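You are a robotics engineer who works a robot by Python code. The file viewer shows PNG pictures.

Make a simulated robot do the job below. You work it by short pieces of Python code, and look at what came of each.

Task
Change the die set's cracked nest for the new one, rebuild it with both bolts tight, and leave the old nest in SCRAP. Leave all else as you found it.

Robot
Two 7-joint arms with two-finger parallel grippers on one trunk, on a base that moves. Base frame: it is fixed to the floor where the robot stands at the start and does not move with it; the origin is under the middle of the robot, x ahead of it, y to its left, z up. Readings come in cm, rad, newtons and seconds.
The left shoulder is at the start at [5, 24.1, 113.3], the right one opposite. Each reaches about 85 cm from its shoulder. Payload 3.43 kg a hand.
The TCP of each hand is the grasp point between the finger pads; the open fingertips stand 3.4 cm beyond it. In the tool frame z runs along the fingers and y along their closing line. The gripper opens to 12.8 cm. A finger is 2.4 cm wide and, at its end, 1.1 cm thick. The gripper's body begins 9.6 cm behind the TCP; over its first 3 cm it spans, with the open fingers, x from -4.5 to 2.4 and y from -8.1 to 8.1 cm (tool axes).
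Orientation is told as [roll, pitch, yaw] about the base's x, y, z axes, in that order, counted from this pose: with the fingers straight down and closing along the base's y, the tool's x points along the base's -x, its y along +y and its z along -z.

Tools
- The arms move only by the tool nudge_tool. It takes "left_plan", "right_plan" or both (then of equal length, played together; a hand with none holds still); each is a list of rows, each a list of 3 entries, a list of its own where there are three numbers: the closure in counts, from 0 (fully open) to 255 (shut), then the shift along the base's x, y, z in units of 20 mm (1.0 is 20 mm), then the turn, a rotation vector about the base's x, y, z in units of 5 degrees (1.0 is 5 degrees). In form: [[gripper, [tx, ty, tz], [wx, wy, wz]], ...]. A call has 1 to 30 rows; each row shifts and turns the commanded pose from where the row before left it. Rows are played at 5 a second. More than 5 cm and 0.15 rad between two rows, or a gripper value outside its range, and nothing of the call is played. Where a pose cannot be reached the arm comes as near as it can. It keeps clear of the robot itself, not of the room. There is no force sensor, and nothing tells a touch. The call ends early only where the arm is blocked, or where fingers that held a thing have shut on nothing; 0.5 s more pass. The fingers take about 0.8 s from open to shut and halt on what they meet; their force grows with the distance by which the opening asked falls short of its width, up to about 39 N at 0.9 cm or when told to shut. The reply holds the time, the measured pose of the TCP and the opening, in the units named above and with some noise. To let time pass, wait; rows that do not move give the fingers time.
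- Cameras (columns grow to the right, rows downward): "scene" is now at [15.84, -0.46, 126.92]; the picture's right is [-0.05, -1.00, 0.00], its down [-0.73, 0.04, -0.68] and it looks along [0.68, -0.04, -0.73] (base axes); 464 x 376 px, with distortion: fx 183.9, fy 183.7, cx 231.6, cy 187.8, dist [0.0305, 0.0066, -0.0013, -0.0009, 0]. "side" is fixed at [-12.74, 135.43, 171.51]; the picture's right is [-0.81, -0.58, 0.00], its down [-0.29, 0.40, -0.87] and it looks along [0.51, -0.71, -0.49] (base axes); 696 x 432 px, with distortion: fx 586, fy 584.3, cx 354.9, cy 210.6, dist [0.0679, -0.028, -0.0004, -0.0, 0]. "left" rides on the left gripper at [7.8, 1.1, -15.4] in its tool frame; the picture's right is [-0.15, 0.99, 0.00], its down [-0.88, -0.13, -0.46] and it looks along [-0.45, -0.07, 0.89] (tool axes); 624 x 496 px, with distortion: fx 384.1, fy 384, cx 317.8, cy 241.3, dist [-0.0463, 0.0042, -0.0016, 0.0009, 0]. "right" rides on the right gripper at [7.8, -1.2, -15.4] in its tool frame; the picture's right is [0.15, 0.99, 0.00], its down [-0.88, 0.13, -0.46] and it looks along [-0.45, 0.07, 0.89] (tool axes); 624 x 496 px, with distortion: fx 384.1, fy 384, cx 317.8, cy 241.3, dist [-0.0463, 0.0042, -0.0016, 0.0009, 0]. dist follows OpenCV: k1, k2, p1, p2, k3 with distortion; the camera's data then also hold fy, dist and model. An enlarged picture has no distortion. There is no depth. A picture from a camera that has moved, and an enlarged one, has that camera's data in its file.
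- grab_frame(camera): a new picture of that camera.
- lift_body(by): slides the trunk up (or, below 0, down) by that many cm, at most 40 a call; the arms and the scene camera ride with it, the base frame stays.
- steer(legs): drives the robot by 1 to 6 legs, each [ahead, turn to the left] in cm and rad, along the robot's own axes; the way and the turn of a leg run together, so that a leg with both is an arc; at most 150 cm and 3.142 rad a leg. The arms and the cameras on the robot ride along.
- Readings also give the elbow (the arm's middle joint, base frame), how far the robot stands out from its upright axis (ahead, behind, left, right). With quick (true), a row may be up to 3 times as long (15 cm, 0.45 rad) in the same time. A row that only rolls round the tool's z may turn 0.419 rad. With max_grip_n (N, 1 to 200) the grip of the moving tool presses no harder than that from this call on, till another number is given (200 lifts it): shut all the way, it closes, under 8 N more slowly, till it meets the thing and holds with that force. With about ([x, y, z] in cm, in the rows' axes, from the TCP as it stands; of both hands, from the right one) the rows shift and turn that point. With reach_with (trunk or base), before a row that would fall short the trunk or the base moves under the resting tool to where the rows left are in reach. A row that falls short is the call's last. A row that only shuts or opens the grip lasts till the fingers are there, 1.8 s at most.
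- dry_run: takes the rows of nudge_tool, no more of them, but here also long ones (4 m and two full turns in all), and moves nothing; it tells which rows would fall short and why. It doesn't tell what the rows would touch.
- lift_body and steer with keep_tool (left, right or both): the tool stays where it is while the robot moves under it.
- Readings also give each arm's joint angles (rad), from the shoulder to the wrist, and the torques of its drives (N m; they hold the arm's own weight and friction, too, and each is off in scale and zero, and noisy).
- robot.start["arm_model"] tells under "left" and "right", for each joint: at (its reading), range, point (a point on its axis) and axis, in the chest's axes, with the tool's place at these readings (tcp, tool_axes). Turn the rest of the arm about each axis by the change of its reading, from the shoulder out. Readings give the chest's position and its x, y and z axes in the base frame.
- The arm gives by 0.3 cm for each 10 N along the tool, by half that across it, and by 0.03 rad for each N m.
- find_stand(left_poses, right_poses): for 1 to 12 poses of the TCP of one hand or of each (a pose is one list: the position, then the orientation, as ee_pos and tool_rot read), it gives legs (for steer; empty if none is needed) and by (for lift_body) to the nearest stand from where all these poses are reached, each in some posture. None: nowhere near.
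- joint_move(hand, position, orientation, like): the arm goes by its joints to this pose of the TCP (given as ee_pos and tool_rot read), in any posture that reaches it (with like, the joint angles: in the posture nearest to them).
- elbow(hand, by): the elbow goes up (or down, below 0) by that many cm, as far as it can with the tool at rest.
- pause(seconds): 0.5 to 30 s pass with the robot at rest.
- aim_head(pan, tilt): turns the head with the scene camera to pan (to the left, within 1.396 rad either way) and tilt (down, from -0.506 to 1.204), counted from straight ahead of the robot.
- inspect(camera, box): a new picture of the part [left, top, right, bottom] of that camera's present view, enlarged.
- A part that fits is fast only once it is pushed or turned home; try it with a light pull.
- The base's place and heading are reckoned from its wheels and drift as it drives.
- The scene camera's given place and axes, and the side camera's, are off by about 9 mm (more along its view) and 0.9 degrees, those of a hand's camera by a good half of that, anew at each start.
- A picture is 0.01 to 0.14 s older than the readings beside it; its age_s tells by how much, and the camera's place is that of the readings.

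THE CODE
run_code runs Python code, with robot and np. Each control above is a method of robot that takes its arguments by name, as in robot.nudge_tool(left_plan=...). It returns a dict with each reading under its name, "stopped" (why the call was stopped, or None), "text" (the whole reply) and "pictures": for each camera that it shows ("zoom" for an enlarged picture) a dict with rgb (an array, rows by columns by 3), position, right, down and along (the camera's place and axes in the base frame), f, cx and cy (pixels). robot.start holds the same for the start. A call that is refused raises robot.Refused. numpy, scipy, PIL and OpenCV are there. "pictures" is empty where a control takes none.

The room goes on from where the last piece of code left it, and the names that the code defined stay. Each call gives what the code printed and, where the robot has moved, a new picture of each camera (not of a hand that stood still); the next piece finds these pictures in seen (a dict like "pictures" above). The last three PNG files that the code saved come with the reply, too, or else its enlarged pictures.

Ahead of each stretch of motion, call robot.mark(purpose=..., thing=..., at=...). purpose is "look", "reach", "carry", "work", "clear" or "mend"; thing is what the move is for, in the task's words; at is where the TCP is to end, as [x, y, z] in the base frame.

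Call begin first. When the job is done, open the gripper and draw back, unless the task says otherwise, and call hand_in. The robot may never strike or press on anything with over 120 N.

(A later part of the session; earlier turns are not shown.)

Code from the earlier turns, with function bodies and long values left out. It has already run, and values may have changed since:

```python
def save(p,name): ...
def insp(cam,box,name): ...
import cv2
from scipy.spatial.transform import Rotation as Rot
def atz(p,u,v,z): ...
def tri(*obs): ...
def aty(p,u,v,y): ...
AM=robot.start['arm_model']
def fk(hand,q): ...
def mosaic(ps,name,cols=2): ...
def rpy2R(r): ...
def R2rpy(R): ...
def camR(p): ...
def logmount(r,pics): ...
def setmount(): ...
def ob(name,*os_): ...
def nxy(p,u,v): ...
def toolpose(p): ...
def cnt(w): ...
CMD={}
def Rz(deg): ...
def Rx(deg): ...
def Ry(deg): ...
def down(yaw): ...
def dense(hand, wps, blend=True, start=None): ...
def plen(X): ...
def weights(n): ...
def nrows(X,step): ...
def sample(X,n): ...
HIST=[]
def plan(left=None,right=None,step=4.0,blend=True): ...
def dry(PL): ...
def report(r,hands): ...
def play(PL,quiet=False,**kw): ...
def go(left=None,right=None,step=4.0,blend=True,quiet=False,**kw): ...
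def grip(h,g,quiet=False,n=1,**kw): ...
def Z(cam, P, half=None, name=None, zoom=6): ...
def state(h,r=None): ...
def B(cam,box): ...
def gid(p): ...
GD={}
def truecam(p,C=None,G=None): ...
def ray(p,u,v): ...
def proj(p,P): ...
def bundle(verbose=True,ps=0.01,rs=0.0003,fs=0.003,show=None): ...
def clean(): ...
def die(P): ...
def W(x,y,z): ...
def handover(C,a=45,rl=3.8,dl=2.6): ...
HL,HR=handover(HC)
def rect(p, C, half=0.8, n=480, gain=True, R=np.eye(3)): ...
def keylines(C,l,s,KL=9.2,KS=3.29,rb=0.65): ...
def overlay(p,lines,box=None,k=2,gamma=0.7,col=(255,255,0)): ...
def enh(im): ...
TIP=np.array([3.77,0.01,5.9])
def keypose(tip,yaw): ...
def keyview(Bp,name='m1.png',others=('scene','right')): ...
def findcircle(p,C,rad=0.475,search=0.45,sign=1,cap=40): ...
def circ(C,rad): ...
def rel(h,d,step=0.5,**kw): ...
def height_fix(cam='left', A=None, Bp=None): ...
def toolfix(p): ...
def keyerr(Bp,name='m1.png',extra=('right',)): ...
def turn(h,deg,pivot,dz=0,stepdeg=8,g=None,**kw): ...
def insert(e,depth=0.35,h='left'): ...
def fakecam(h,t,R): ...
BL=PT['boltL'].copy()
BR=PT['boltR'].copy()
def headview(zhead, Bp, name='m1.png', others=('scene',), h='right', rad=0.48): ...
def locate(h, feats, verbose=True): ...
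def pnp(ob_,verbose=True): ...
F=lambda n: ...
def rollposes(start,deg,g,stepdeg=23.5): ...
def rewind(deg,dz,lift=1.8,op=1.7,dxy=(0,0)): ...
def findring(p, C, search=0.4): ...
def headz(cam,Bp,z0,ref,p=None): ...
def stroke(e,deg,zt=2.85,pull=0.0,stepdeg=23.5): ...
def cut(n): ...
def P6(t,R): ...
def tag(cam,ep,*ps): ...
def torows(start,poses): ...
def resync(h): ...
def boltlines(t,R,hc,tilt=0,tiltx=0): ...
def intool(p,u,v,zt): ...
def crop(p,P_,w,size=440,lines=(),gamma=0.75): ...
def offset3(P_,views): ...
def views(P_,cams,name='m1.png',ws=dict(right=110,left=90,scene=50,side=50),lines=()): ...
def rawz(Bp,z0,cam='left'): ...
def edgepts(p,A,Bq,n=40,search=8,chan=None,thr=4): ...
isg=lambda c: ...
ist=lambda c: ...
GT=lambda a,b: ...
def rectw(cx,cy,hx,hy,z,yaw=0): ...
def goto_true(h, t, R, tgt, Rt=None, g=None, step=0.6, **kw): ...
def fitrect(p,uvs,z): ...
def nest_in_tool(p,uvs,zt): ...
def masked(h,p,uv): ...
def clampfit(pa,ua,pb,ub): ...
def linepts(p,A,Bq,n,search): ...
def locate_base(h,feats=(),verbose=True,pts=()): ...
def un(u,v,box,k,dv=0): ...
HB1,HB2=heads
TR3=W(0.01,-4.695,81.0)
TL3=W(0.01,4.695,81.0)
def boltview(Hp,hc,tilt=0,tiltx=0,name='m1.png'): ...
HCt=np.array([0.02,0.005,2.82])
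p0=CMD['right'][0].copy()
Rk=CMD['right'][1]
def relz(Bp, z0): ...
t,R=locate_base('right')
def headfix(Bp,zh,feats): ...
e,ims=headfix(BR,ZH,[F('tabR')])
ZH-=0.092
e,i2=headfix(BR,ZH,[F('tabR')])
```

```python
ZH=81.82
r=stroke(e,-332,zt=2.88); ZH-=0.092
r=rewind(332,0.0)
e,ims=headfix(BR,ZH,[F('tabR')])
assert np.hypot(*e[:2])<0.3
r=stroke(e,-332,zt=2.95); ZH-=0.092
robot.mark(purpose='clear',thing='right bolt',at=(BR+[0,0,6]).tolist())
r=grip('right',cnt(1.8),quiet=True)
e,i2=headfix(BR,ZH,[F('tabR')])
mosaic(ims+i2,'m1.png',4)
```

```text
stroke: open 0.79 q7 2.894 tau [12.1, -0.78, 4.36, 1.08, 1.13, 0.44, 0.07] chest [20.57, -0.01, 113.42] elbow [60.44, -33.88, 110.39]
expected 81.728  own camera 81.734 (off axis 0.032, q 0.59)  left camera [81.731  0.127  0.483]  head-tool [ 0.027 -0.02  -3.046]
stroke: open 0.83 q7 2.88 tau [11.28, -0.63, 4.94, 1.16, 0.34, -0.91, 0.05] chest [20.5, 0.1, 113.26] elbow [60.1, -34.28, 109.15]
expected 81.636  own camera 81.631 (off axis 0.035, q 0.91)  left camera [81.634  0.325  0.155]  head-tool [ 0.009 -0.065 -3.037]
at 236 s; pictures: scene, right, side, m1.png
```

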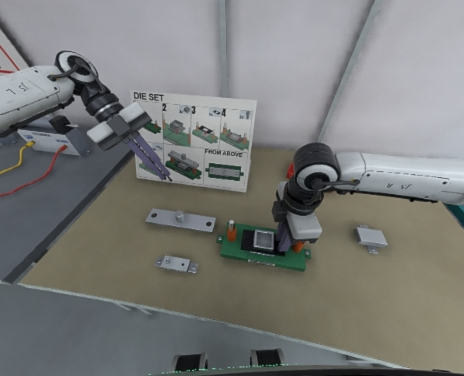

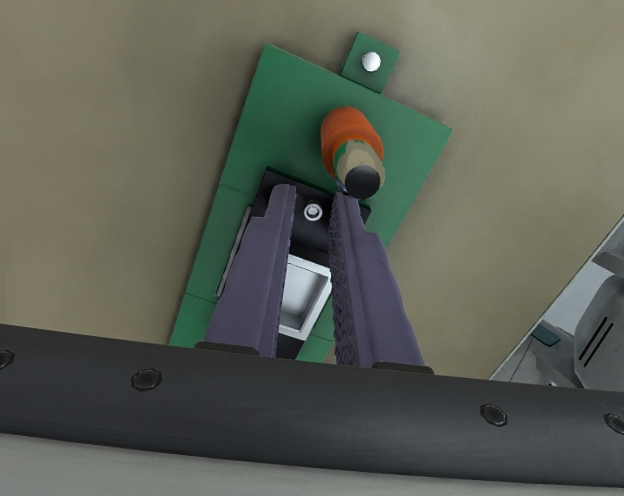

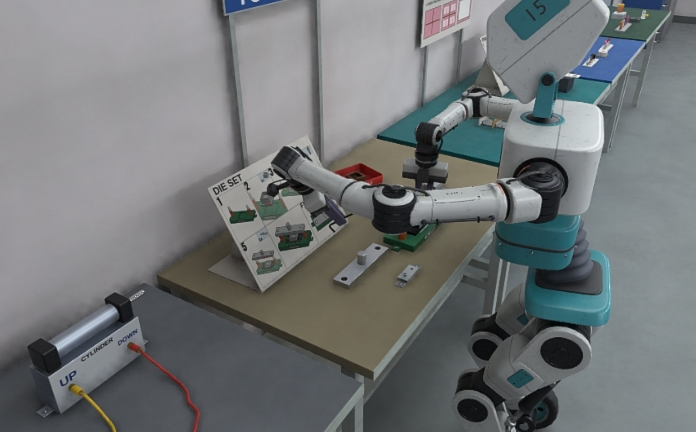

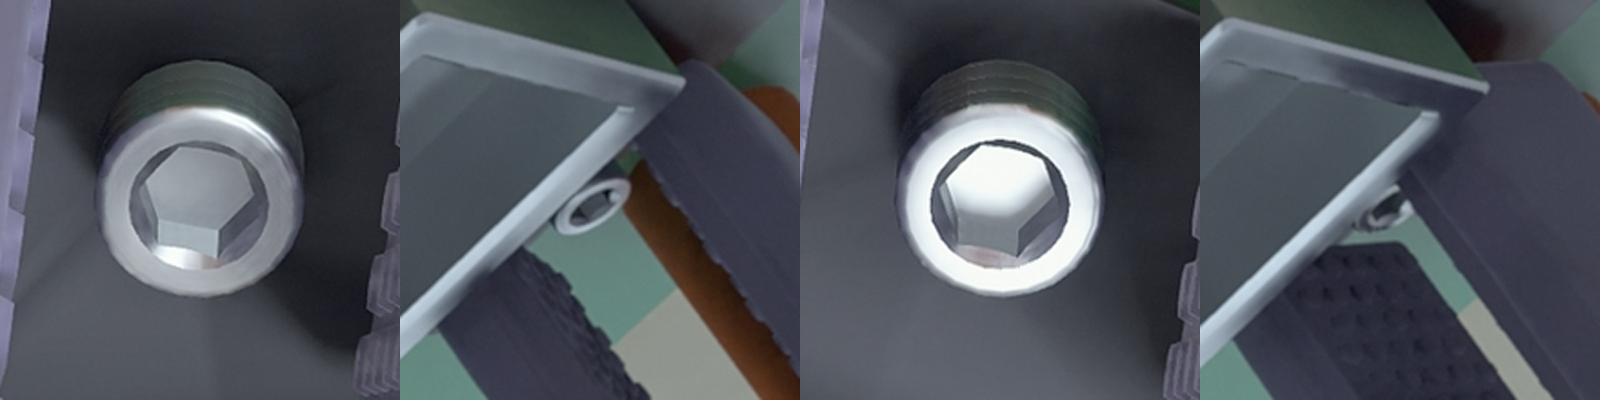

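```python
robot.mark(purpose='reach',thing='second bolt in the bolt block',at=(HB2+[0,0,2.85]).tolist())
p0=CMD['right'][0].copy()
PL=plan(right=[(p0+[0,0,3.2],None),([53,2,88],down(-180),cnt(2)),([50.3,16,87],down(-80)),(HB2+[0,0.15,5.5],down(-10)),(HB2+[0,0.15,2.9],None)],step=4.4,blend=1.2)
r=dry(PL)
if 'every row' in r['text']:
    r=play(PL)
    t,R=locate('right',[F('tabL'),F('hole1'),(HB2,0.48,1)]); e=HB2-t; print(t,e,R.T@e)
    headview(HB2[2],HB2,'m1.png',others=('left',))
```

```text
32 rows; every row is in reach
right pos [49.56 23.99 82.83] rpy [ -0.21   0.27 -10.09] | off [-0.21  0.06 -0.08] [-0.16  0.31 -0.08] | open 1.82 
   q [1.461, -0.239, -1.674, 1.388, -1.656, 1.477, -1.054] tau [13.4, -1.09, 5.0, 0.25, -0.01, 0.02, 0.08]
   t 243.4 chest [20.46, 0.21, 112.76]
fix [-0.025 -0.126 -0.066 -0.001  0.     0.001] q [np.float64(0.58), np.float64(0.41)] res [ 0.2  0.8 -0.3 -0.8]
[49.5343 23.8583 82.7624] [ 0.2339 -0.0764 -2.7571] [-0.2566 -0.0223  2.756 ]
head [49.777 23.781 80.005] q 0.41 in tool [-0.265 -0.022  2.756] | at tool z 3.0: [-0.37 -0.01  3.  ]
at 243 s; pictures: scene, right, side, m1.png
```

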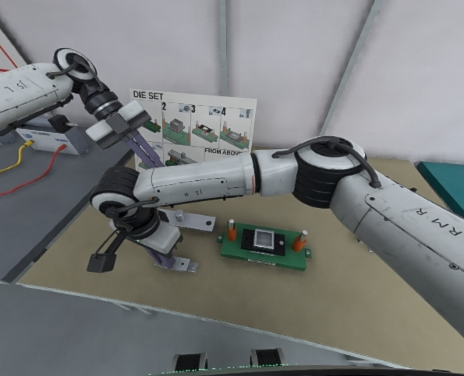

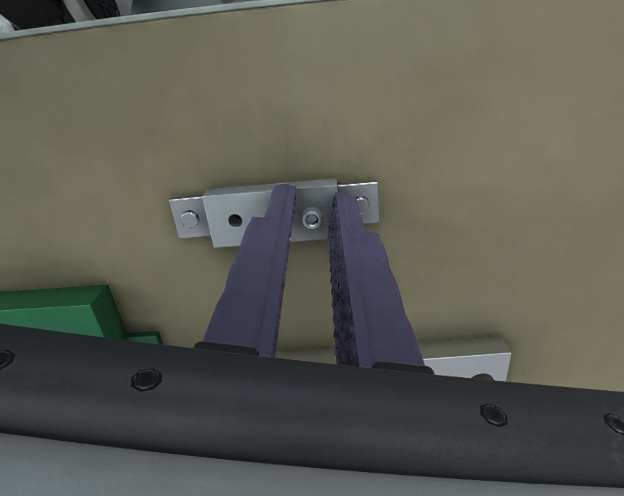

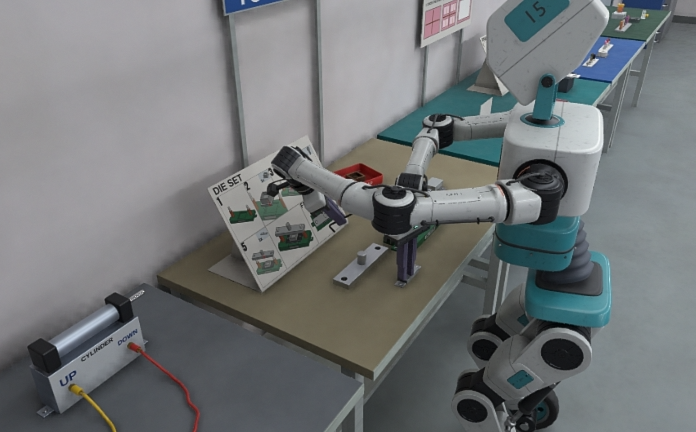

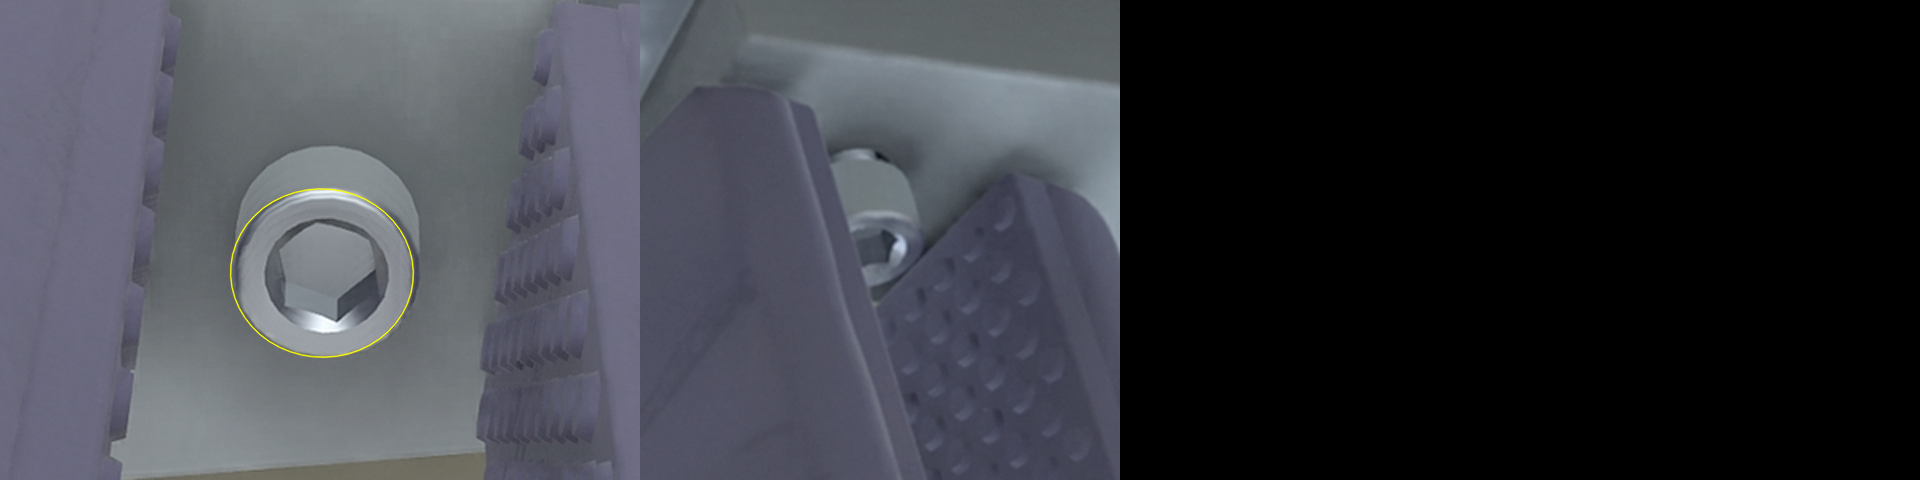

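```python
p1=CMD['right'][0]+[e[0]+0.005,e[1]+0.02,e[2]+2.8]
r=play({'right':[(p1,CMD['right'][1],cnt(1.8))]},quiet=True)
t,R=locate('right',[F('hole1'),(HB2,0.48,1)]); e=HB2-t; print(t,e,R.T@e)
big=np.hypot(*e[:2])>0.06
p1=CMD['right'][0]+([e[0],e[1],0] if big else 0)
r=play({'right':([(p1,CMD['right'][1],cnt(1.8))] if big else [])+[(p1,CMD['right'][1],255)]})
robot.mark(purpose='carry',thing='second bolt to the left hole of the die set',at=(TL3+[0,0,3.85]).tolist())
p0=CMD['right'][0].copy(); ZT=-e[2]
PL=plan(right=[(p0+[0,0,3.0],None),([50.8,15,87.6],down(20)),([54.5,6.0,88.2],down(60)),(TL3+[0.1,0.1,7.3],down(85)),(TL3+[0.1,0.1,5.1],None)],step=3.0,blend=1.2)
r=dry(PL)
if 'every row' in r['text']:
    r=play(PL)
    e=boltview(TL3,[0,0,ZT])
```

```text
fix [ 0.172 -0.046  0.075 -0.001 -0.001  0.001] q [np.float64(0.63), np.float64(0.38)] res [-0.1  0.8  0.  -0.6]
[49.8855 23.7582 82.7608] [-0.1173  0.0237 -2.7555] [0.1096 0.0162 2.7559]
right pos [49.63 23.86 82.89] rpy [  0.03  -0.31 -10.1 ] | off [-0.26 -0.03 -0.05] [-0.03 -0.31 -0.1 ] | open 0.88 
   q [1.464, -0.236, -1.677, 1.393, -1.663, 1.473, -1.049] tau [13.13, -1.45, 4.65, 0.46, 0.04, 0.0, 0.03]
   t 244.7 chest [20.47, 0.2, 112.75]
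20 rows; every row is in reach
right pos [59.79  5.23 86.02] rpy [-0.22 -0.25 84.82] | off [-0.23  0.1  -0.08] [ 0.23 -0.24 -0.18] | open 0.88 
   q [1.534, 0.436, -1.637, 1.901, -1.634, 1.501, -2.882] tau [13.53, -0.88, 5.0, 0.4, -0.03, -0.02, 0.06]
   t 249.1 chest [20.48, 0.19, 112.76]
fix [ 0.002 -0.117 -0.126  0.    -0.     0.002] pts [54  0 53  1 24 12] med 0.24 feat []
tool [-0.12   4.787 85.895] tip [-0.098  4.805 81.339] hole-tip [ 0.115 -0.103 -0.339]
at 249 s; pictures: scene, right, side, m1.png
```

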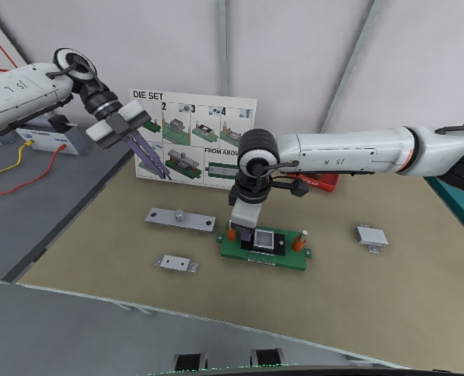

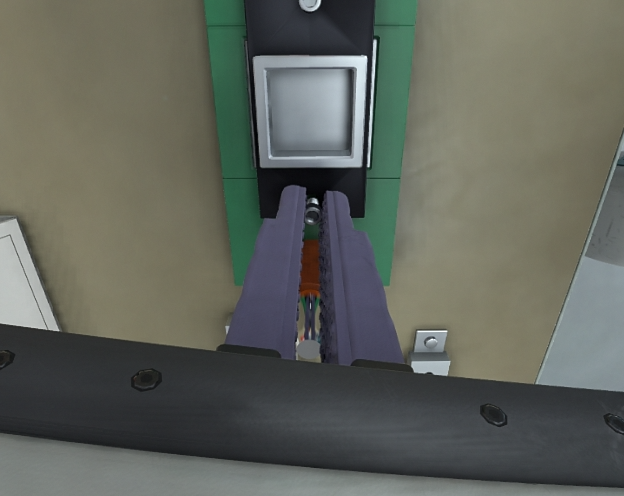

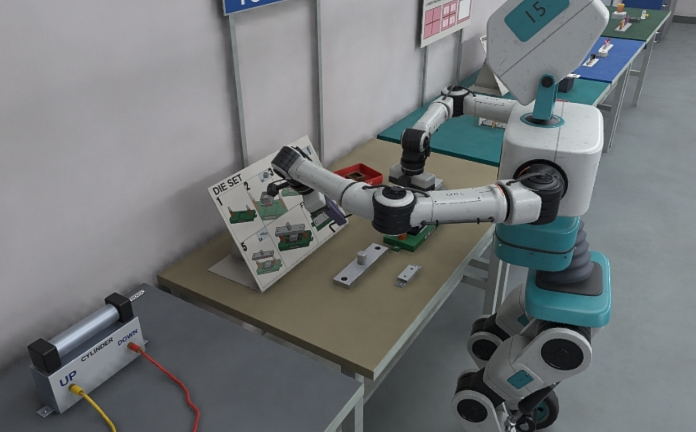

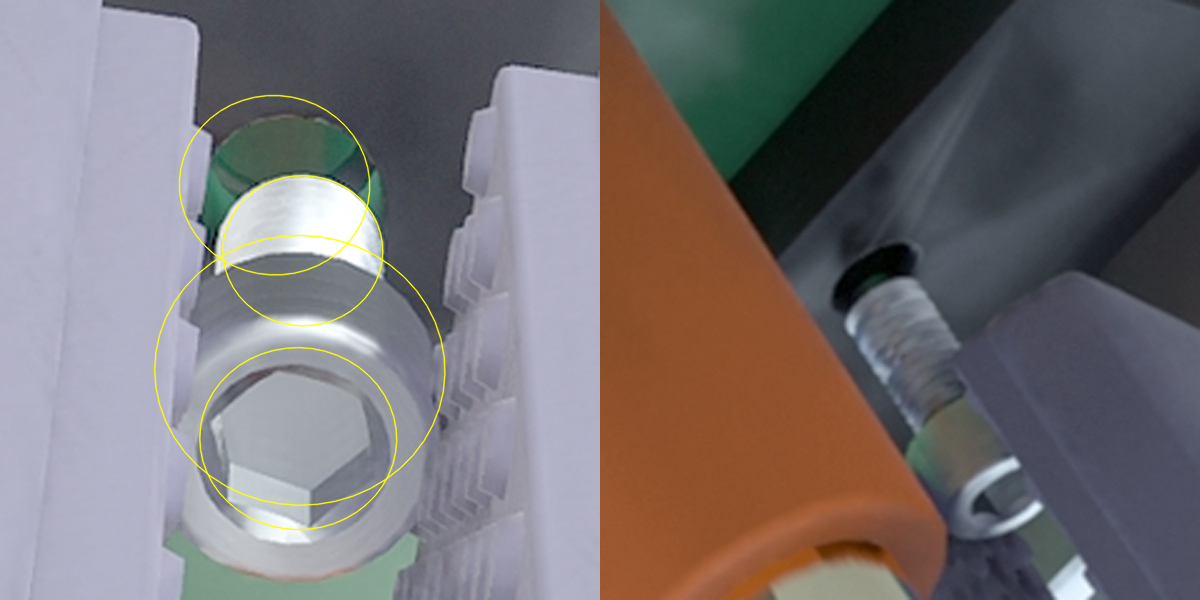

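```python
p0=CMD['right'][0].copy();Rk=CMD['right'][1]
r=play({'right':[(p0+d_,Rk,255) for d_ in ([0.04,-0.085,-0.15],[0.04,-0.085,-0.4],[0.05,-0.09,-0.62],[0.09,-0.13,-0.82],[0.10,-0.14,-0.92])]})
HCt=np.array([-0.055,-0.012,ZT])
e=boltview(TL3,HCt,0.8,0)
```

```text
right pos [59.83  4.97 85.15] rpy [ 0.2  -0.02 84.85] | off [-0.29 -0.01 -0.03] [ 0.04  0.2  -0.15] | open 0.88 
   q [1.52, 0.443, -1.648, 1.894, -1.642, 1.491, -2.892] tau [13.35, -0.15, 4.41, -0.07, -0.07, 0.12, 0.05]
   t 250.2 chest [20.47, 0.2, 112.75]
fix [ 0.055 -0.121 -0.078  0.    -0.     0.001] pts [54  0 53  0 24 12] med 0.22 feat []
tool [-0.042  4.527 85.071] tip [-0.041  4.56  80.516] hole-tip [0.043 0.138 0.484]
at 250 s; pictures: scene, right, side, m1.png
```

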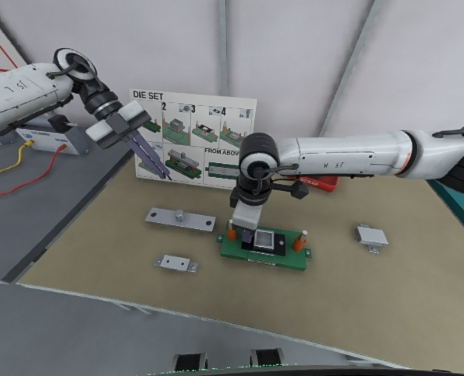

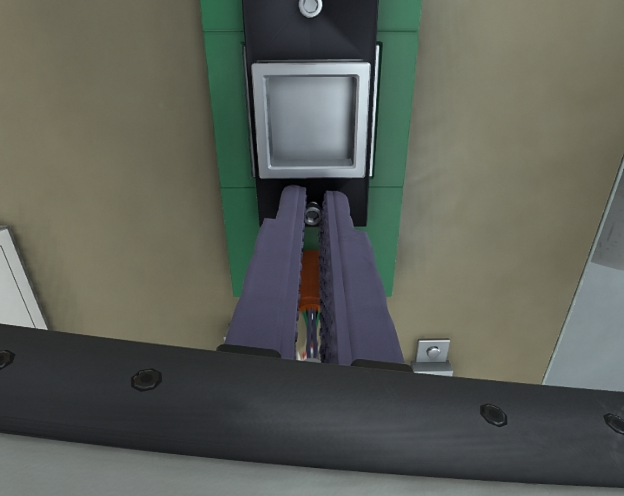

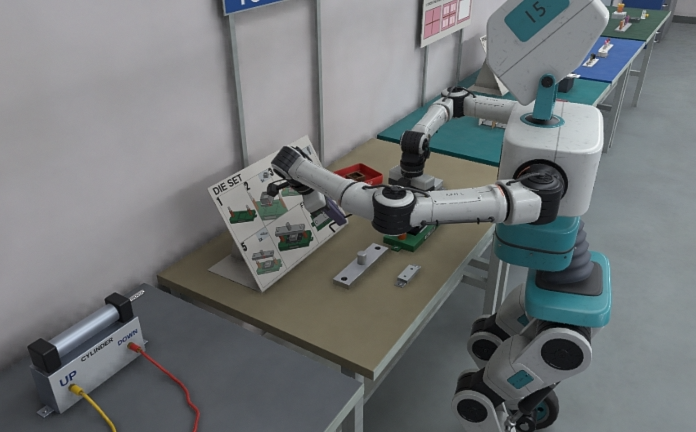

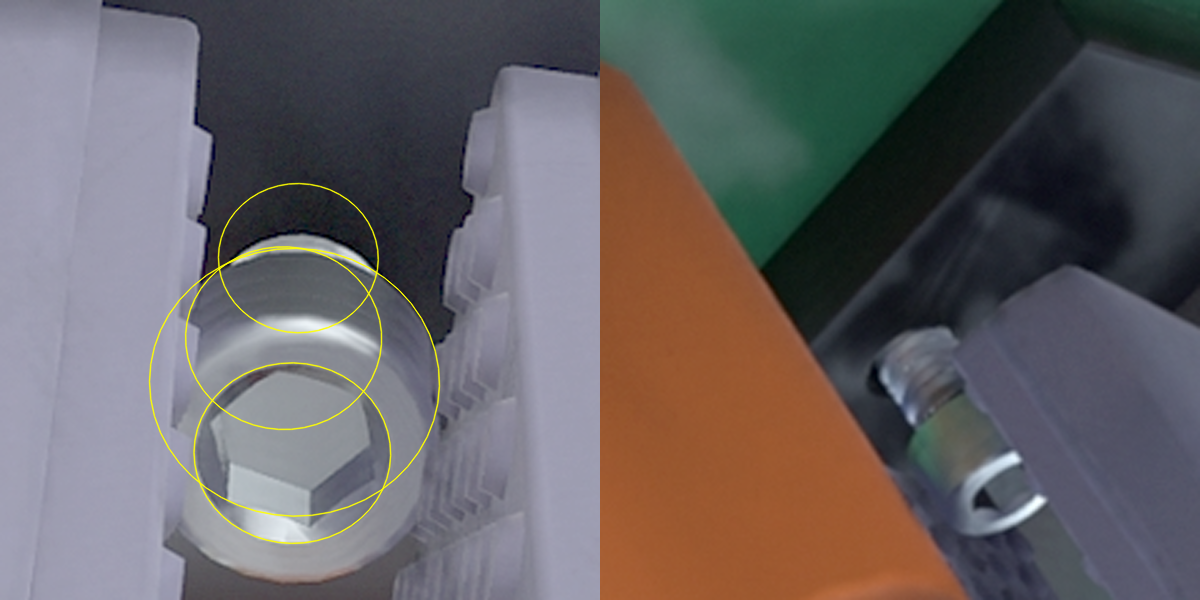

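```python
r=rel('right',[0.04,0.12,-0.17],quiet=True)
e=boltview(TL3,HCt,0.8,0)
p0=CMD['right'][0].copy();Rk=CMD['right'][1]; dz=e[2]-0.78-0.18
r=play({'right':[(p0+d_,Rk,255) for d_ in ([e[0],e[1],dz*0.3],[e[0],e[1],dz])]})
e=boltview(TL3,HCt,0.8,0); print(relz(BL,82.03))
if np.hypot(*e[:2])<0.1:
    robot.mark(purpose='work',thing='screw in the left bolt',at=(BL+[0,0,2.9]).tolist())
    r=play({'right':rollposes(CMD['right'],-332,255,16)})
    ZH=81.93
    r=rewind(332,0.1)
    e,ims=headfix(BL,ZH,[])
    mosaic(ims,'m2.png')
```

```text
fix [ 0.009 -0.131 -0.123  0.     0.     0.   ] pts [53  0 53  1 24 12] med 0.22 feat []
tool [ 0.04   4.692 84.955] tip [ 0.045  4.719 80.4  ] hole-tip [-0.033 -0.026  0.6  ]
right pos [59.89  5.03 84.88] rpy [ 0.08 -0.16 84.89] | off [-0.24 -0.05  0.23] [ 0.17  0.07 -0.11] | open 0.87 
   q [1.532, 0.44, -1.674, 1.89, -1.641, 1.464, -2.892] tau [11.55, -0.62, 3.72, 0.07, -0.13, 0.03, 0.03]
   t 251.5 chest [20.51, 0.1, 112.9]
fix [ 0.009 -0.081 -0.129  0.     0.     0.001] pts [53  0 53  1 24 12] med 0.25 feat []
tool [-0.024  4.624 84.758] tip [-0.013  4.667 80.203] hole-tip [0.022 0.029 0.797]
[82.025  0.126  0.322]
right pos [59.97  5.17 84.8 ] rpy [ -0.17  -0.25 112.92] | off [-0.16  0.09  0.15] [ 0.3  -0.05 -0.08] | open 0.87 
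   q [1.272, 0.431, -1.4, 1.887, -1.817, 1.691, 2.866] tau [10.98, -1.36, 3.29, 0.94, 0.52, 0.08, 0.07]
   t 256.2 chest [20.57, 0.24, 113.29]
expected 81.930  own camera 81.845 (off axis 0.035, q 0.65)  left camera [81.932  0.138  0.783]  head-tool [ 0.022  0.096 -2.682]
at 262 s; pictures: scene, right, side, m1.png, m2.png
```

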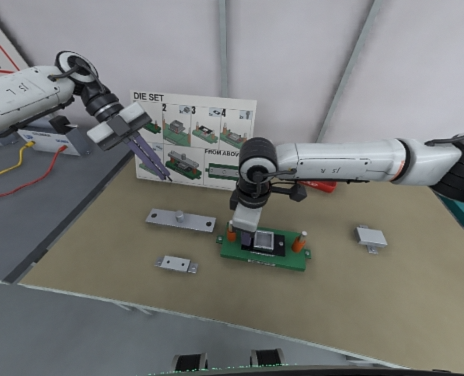

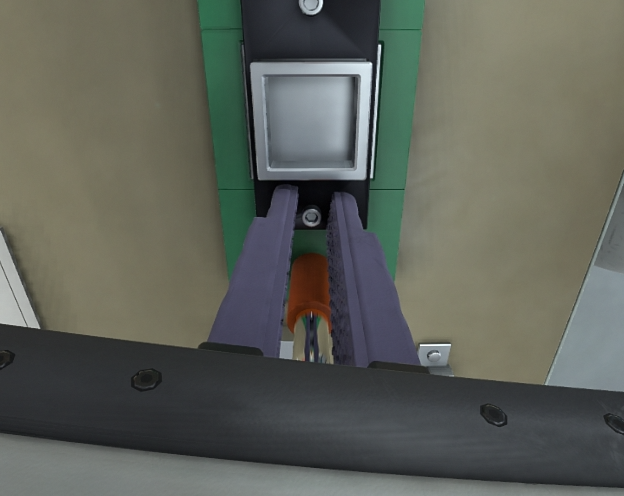

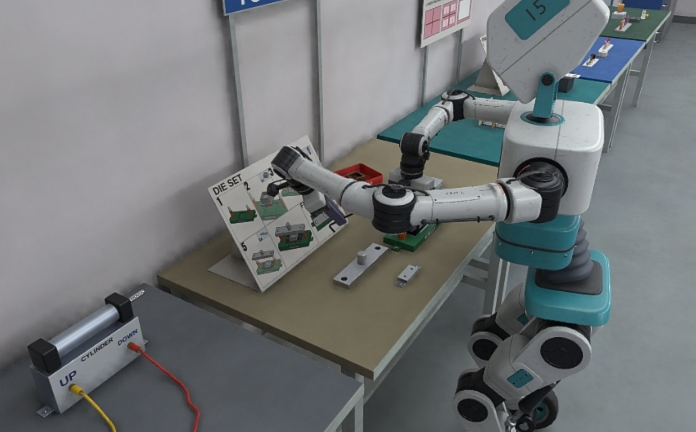

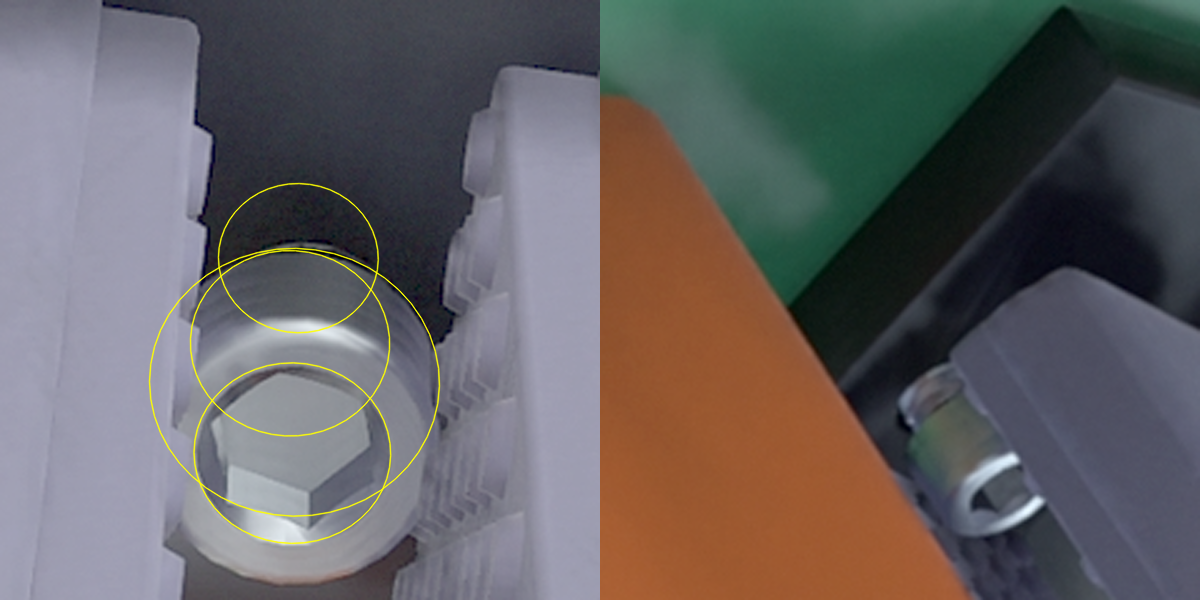

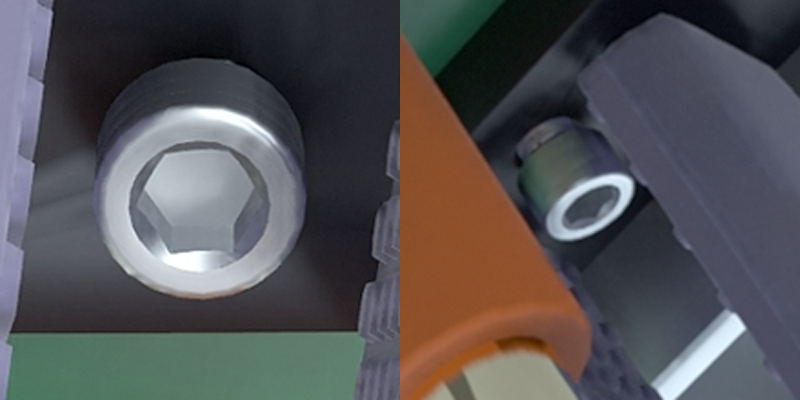

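```python
ims=[]
for k,zt in enumerate((2.82,2.88,2.95)):
    r=stroke(e,-332,zt=zt); ZH-=0.092
    if k==2: break
    r=rewind(332,-0.03)
    e,i2=headfix(BL,ZH,[]); ims+=i2
    assert np.hypot(*e[:2])<0.3 and r['right_elbow'][2]>95 and r['right_joint angles'][5]<1.93
robot.mark(purpose='clear',thing='left bolt',at=(BL+[0,0,6]).tolist())
r=grip('right',cnt(1.8))
e,i2=headfix(BL,ZH,[])
mosaic(ims+i2,'m1.png',4)
```

```text
stroke: open 0.85 q7 2.852 tau [16.28, -0.85, 5.96, 1.95, -0.03, 0.24, 0.09] chest [20.47, 0.07, 113.22] elbow [61.38, -24.32, 103.64]
expected 81.838  own camera 81.757 (off axis 0.030, q 0.57)  left camera [81.85   0.142  0.788]  head-tool [-0.017 -0.097 -2.997]
stroke: open 0.84 q7 2.84 tau [15.11, -0.59, 4.86, 1.45, -0.03, 0.64, 0.07] chest [20.51, 0.16, 113.21] elbow [61.24, -24.18, 102.24]
expected 81.746  own camera 81.663 (off axis 0.037, q 0.62)  left camera [81.755  0.134  0.764]  head-tool [ 0.044  0.102 -2.881]
stroke: open 0.77 q7 2.84 tau [15.76, 0.48, 5.13, 1.0, -0.77, 0.91, 0.06] chest [20.64, 0.09, 113.31] elbow [61.13, -24.49, 103.16]
right pos [59.94  5.04 84.65] rpy [ -0.24   0.13 113.02] | off [-0.23 -0.14 -0.13] [-0.02 -0.27  0.02] | open 1.76 
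   q [1.189, 0.408, -1.306, 1.887, -1.88, 1.775, 2.845] tau [13.01, -1.4, 4.55, 1.67, -0.07, -0.03, 0.1]
   t 286.2 chest [20.65, 0.08, 113.31]
expected 81.654  own camera 81.611 (off axis 0.038, q 0.89)  left camera [81.59   0.068  0.145]  head-tool [ 0.012 -0.045 -3.011]
at 286 s; pictures: scene, right, side, m1.png
```

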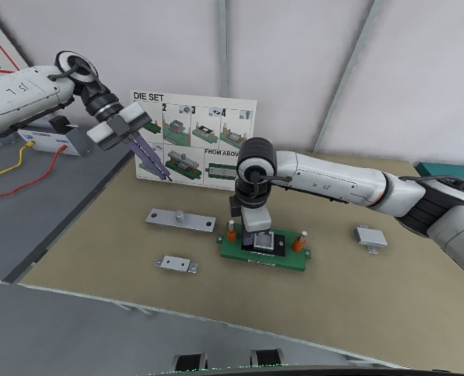

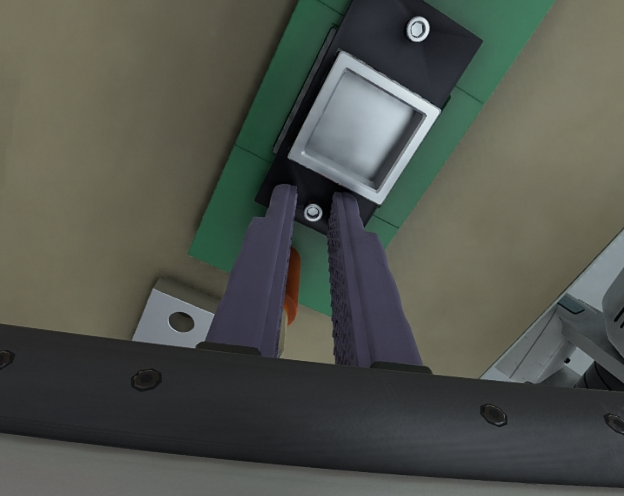

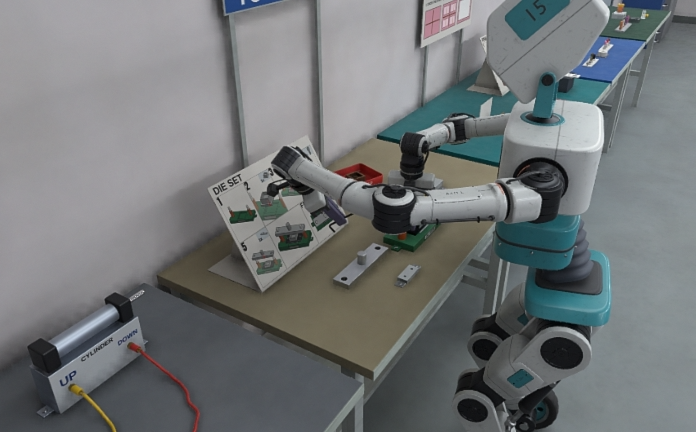

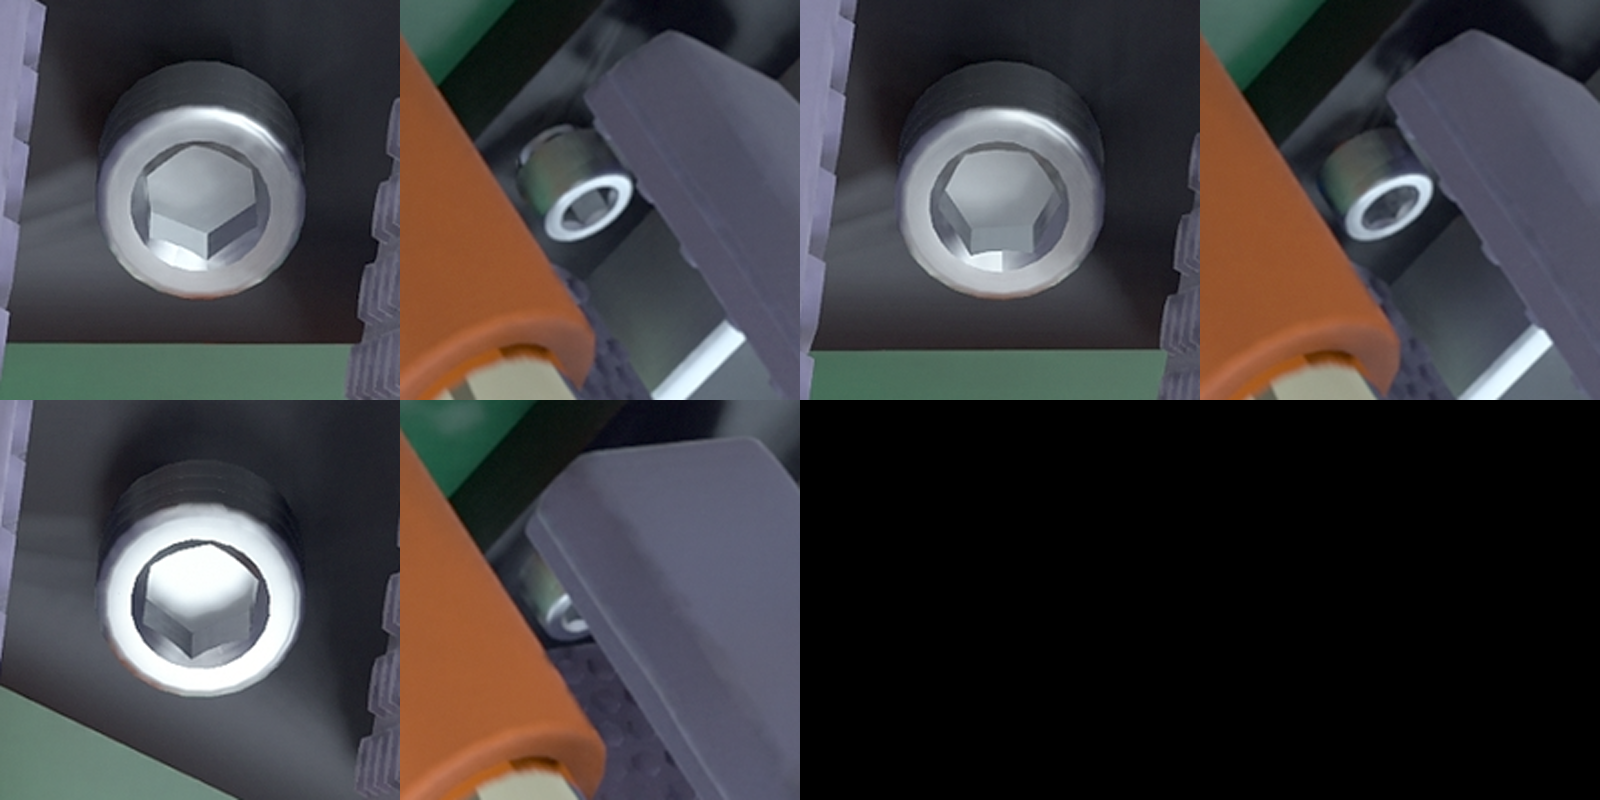

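```python
def hexangle(p,C):
    # corners of the socket reach the chamfer's rim; the crescents between them are darker
    c,q=findring(p,C,0.3); im=rect(p,c,0.6,480); return c,im
t,R=locate_base('right',[],verbose=False)
cL,iL=hexangle(Z('right',BL),BL+[0,0,0.03]);cR,iR=hexangle(Z('right',BR),BR+[0,0,0.02])
def g3(im,lo=40,hi=255):
    g=cv2.cvtColor(im,cv2.COLOR_RGB2GRAY).astype(float); g=np.clip((g-lo)/(hi-lo),0,1)*255; return np.dstack([g]*3).astype(np.uint8)
mosaic([g3(iL),g3(iR)],'m1.png')
RWAIT=(np.array([70,-23,97.]),HR[1],cnt(9))
robot.mark(purpose='clear',thing='left bolt',at=RWAIT[0].tolist())
p0=CMD['right'][0].copy()
PL=plan(right=[(p0+[0,0,4],None),([63,0,94],Rx(8)@down(-235),cnt(3)),([67,-13,97],Rx(28)@down(-205),cnt(7)),RWAIT],step=4.4,blend=1.5)
r=dry(PL)
if 'every row' in r['text']:
    r=play(PL)
    for Bp,ys in ((BL,(270,230,190,140)),(BR,(215,170,120,70,20))):
        dry(plan(left=[keypose(Bp+[0,0,9],ys[0])]+[keypose(Bp-[0,0,0.35],y_) for y_ in ys],step=6,blend=False))
```

```text
13 rows; every row is in reach
right pos [ 69.73 -23.04  96.95] rpy [ -45.04    0.39 -179.99] | off [-0.27 -0.04 -0.05] [ 0.04 -0.39  0.01] | open 8.8 
   q [0.887, 1.588, -0.881, 1.761, -0.829, 1.251, 0.328] tau [6.79, 7.47, 5.14, 0.13, 0.84, -0.3, 0.03]
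   t 289.2 chest [20.65, 0.09, 113.23]
20 rows; every row is in reach
27 rows; every row is in reach
at 289 s; pictures: scene, right, side, m1.png
```

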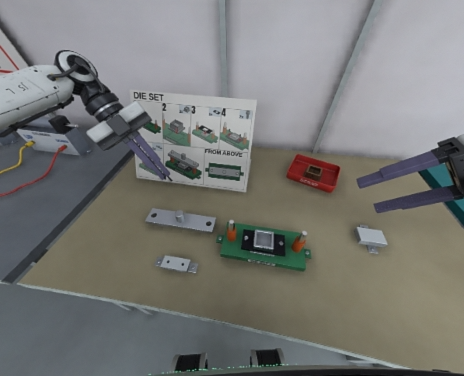

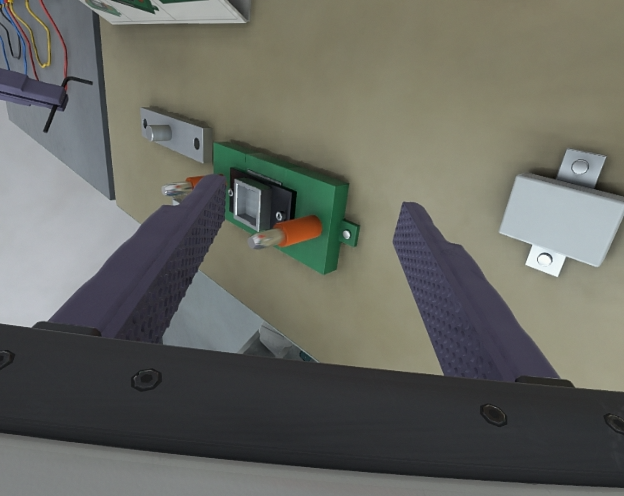

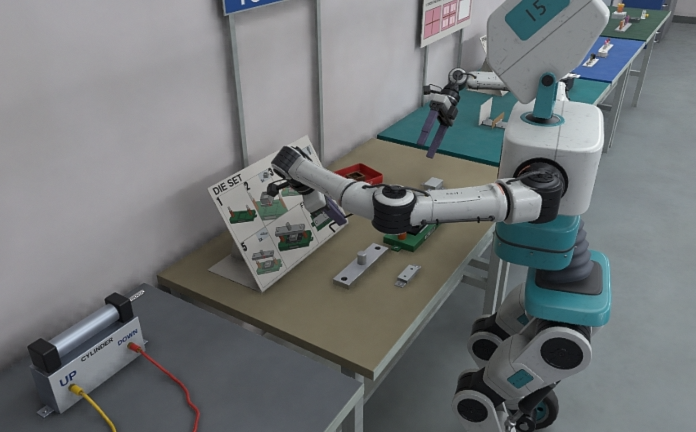

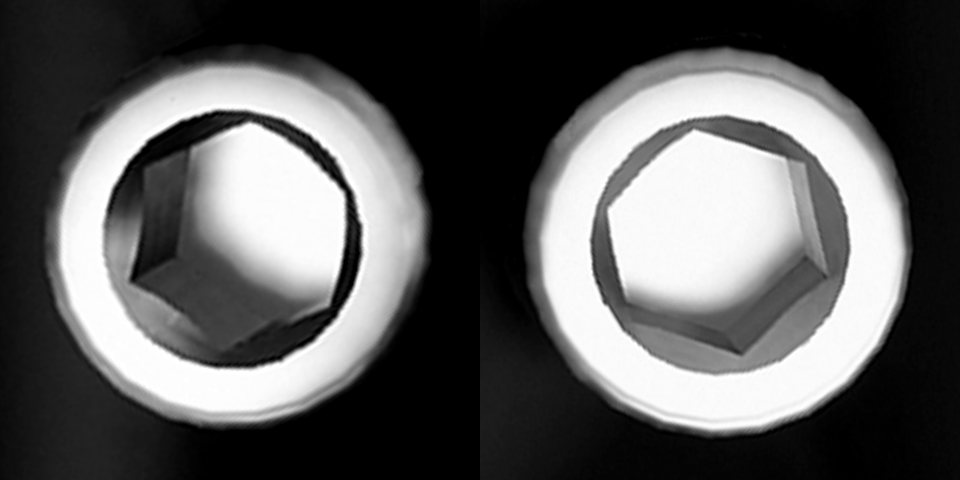

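```python
ZL,ZR=81.665,81.65
BLh=np.array([BL[0],BL[1],ZL]);BRh=np.array([BR[0],BR[1],ZR])
def torque_about(h,r,axis_pt):
    # wrench from the three wrist drives: lateral force at the socket and moment about the bolt
    q=np.array(r[h+'_joint angles']);tau=np.array(r[h+'_joint torques']);m=AM[h]
    R=np.eye(3);t=np.zeros(3);ax=[];pt=[]
    for i in range(7):
        a=np.array(m['axis'][i]);p=np.array(m['point'][i]);ax.append(R@a);pt.append(R@p+t)
        Ri=Rot.from_rotvec(a*(q[i]-m['at'][i])).as_matrix();t=R@(p-Ri@p)+t;R=R@Ri
    tip=R@np.array(m['tcp'])+t+R@np.array(m['tool_axes']).T@TIP
    A=np.array([np.append(np.cross(ax[i],(tip-pt[i])/100)[:2],ax[i][2]) for i in (4,5,6)])
    return np.linalg.solve(A,tau[4:]-[0,0,0.015])
for h_ in HIST:
    if 27.5<h_['t']<43: print(h_['t'],torque_about('left',h_,None).round(2))
dry(plan(left=[keypose(BLh+[0,0,9],293),keypose(BLh,293)],step=6,blend=False))
robot.mark(purpose='carry',thing='hex key to the left bolt',at=keypose(BLh,233)[0].tolist())
Rm=Ry(4)@Rx(-14)@down(228)
PL=plan(left=[(np.array([62,13,92])-Rm@TIP,Rm),keypose(BLh+[0,-0.3,8.5],233),keypose(BLh+[0,0,0.55],233)],step=3.5,blend=1.5)
r=dry(PL)
if 'every row' in r['text']:
    r=play(PL)
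    height_fix(A=BLh,Bp=BRh); e=keyerr(BLh,extra=('right','side'))
```

```text
28.0 [ 0.03  0.46 -0.03]
29.3 [-1.28  0.93  0.05]
31.2 [-1.91  0.7   0.04]
34.9 [-3.02  0.06  0.03]
37.6 [0.43 0.03 0.02]
38.7 [ 0.33 -0.    0.03]
39.3 [1.48 0.56 0.02]
40.1 [3.03 0.39 0.04]
42.5 [1.88 0.5  0.05]
10 rows; every row is in reach
13 rows; every row is in reach
left pos [57.68  2.08 88.17] rpy [   0.16   -0.28 -126.96] | off [0.04 0.06 0.05] [-0.33  0.04  0.04] | open 0.37 
   q [1.758, -0.033, -1.803, 1.616, -1.389, 1.321, 2.255] tau [13.23, 1.61, 6.41, -0.85, -0.05, 0.06, 0.05]
   t 292.2 chest [20.66, 0.09, 113.23]
cam fix [ 0.145 -0.156 -0.087] q 0.62 0.89 yaw err 0.04
head [59.92   5.024 81.665] q 0.64 tip [60.097  4.901 82.16 ] head-tip [-0.177  0.123 -0.495]
at 292 s; pictures: scene, left, side, m1.png
```

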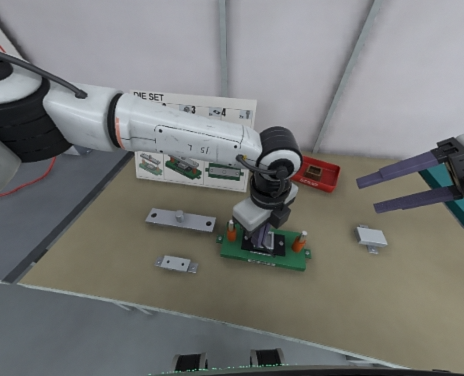

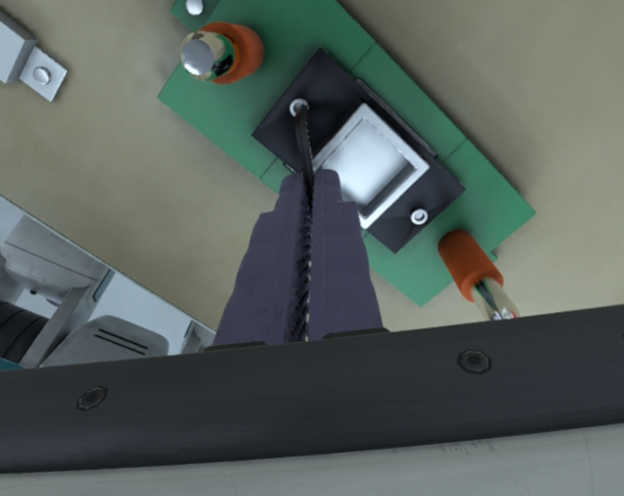

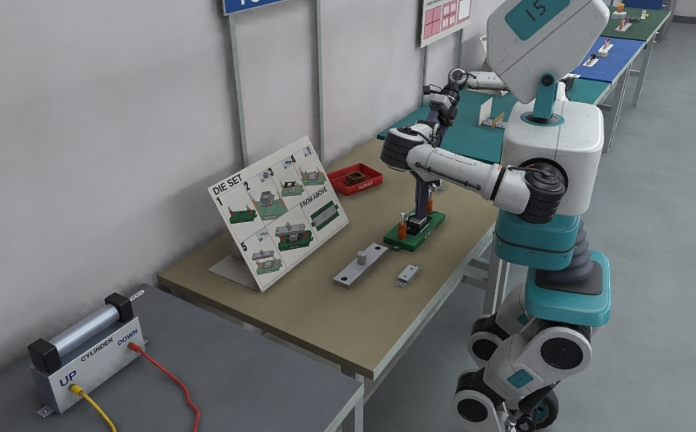

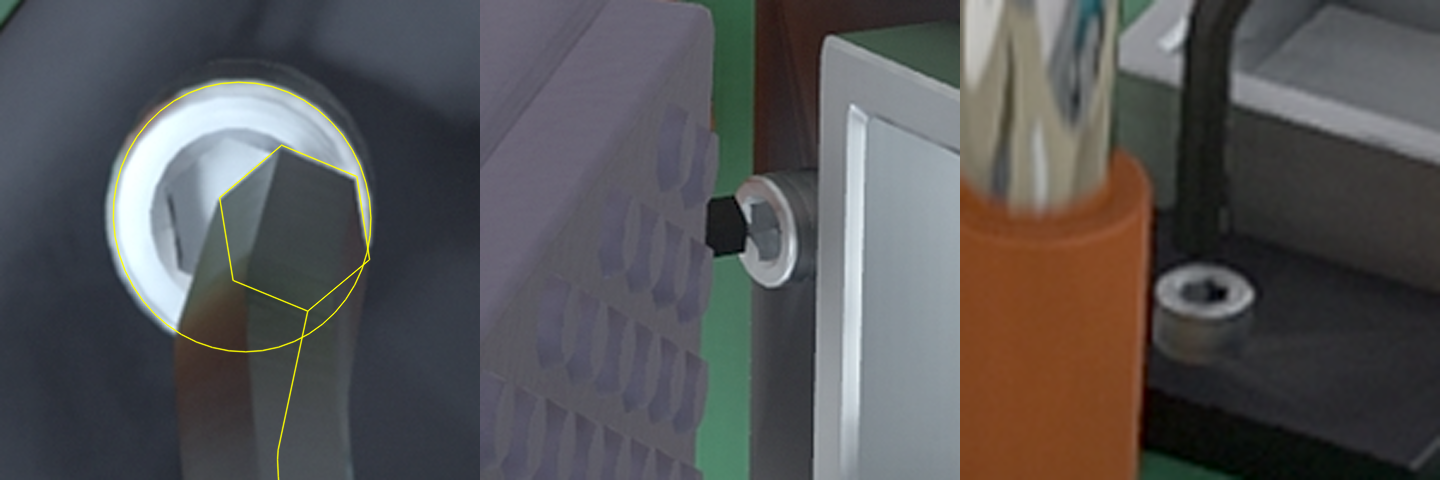

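```python
robot.mark(purpose='work',thing='hex key into the left bolt',at=keypose(BLh-[0,0,0.35],233)[0].tolist())
r=rel('left',[e[0]-0.008,e[1]+0.006,e[2]+0.22],quiet=True)
height_fix(A=BLh,Bp=BRh); e=keyerr(BLh,'m2.png',extra=('right','side'))
assert np.hypot(*e[:2])<0.2
r=insert(e)
height_fix(A=BLh,Bp=BRh); e=keyerr(BLh,extra=('right','side')); print(torque_about('left',r,None))
```

```text
cam fix [ 0.04  -0.046  0.085] q 0.69 0.89 yaw err -0.04
head [59.914  5.026 81.665] q 0.69 tip [59.871  5.07  82.023] head-tip [ 0.043 -0.043 -0.358]
left pos [57.57  1.98 87.18] rpy [  -0.11    0.15 -126.92] | off [ 0.07 -0.13  0.05] [ 0.19 -0.    0.08] | open 0.37 
   q [1.747, -0.042, -1.819, 1.616, -1.403, 1.314, 2.264] tau [12.33, 0.69, 5.17, -1.19, -0.03, 0.01, 0.06]
   t 294.0 chest [20.64, 0.09, 113.23]
cam fix [0.077 0.033 0.072] q 0.72 0.90 yaw err -0.05
head [59.916  5.027 81.665] q 0.71 tip [59.914  5.038 81.364] head-tip [ 0.002 -0.012  0.301]
[0.147  0.0272 0.0475]
at 294 s; pictures: scene, left, side, m2.png, m1.png
```

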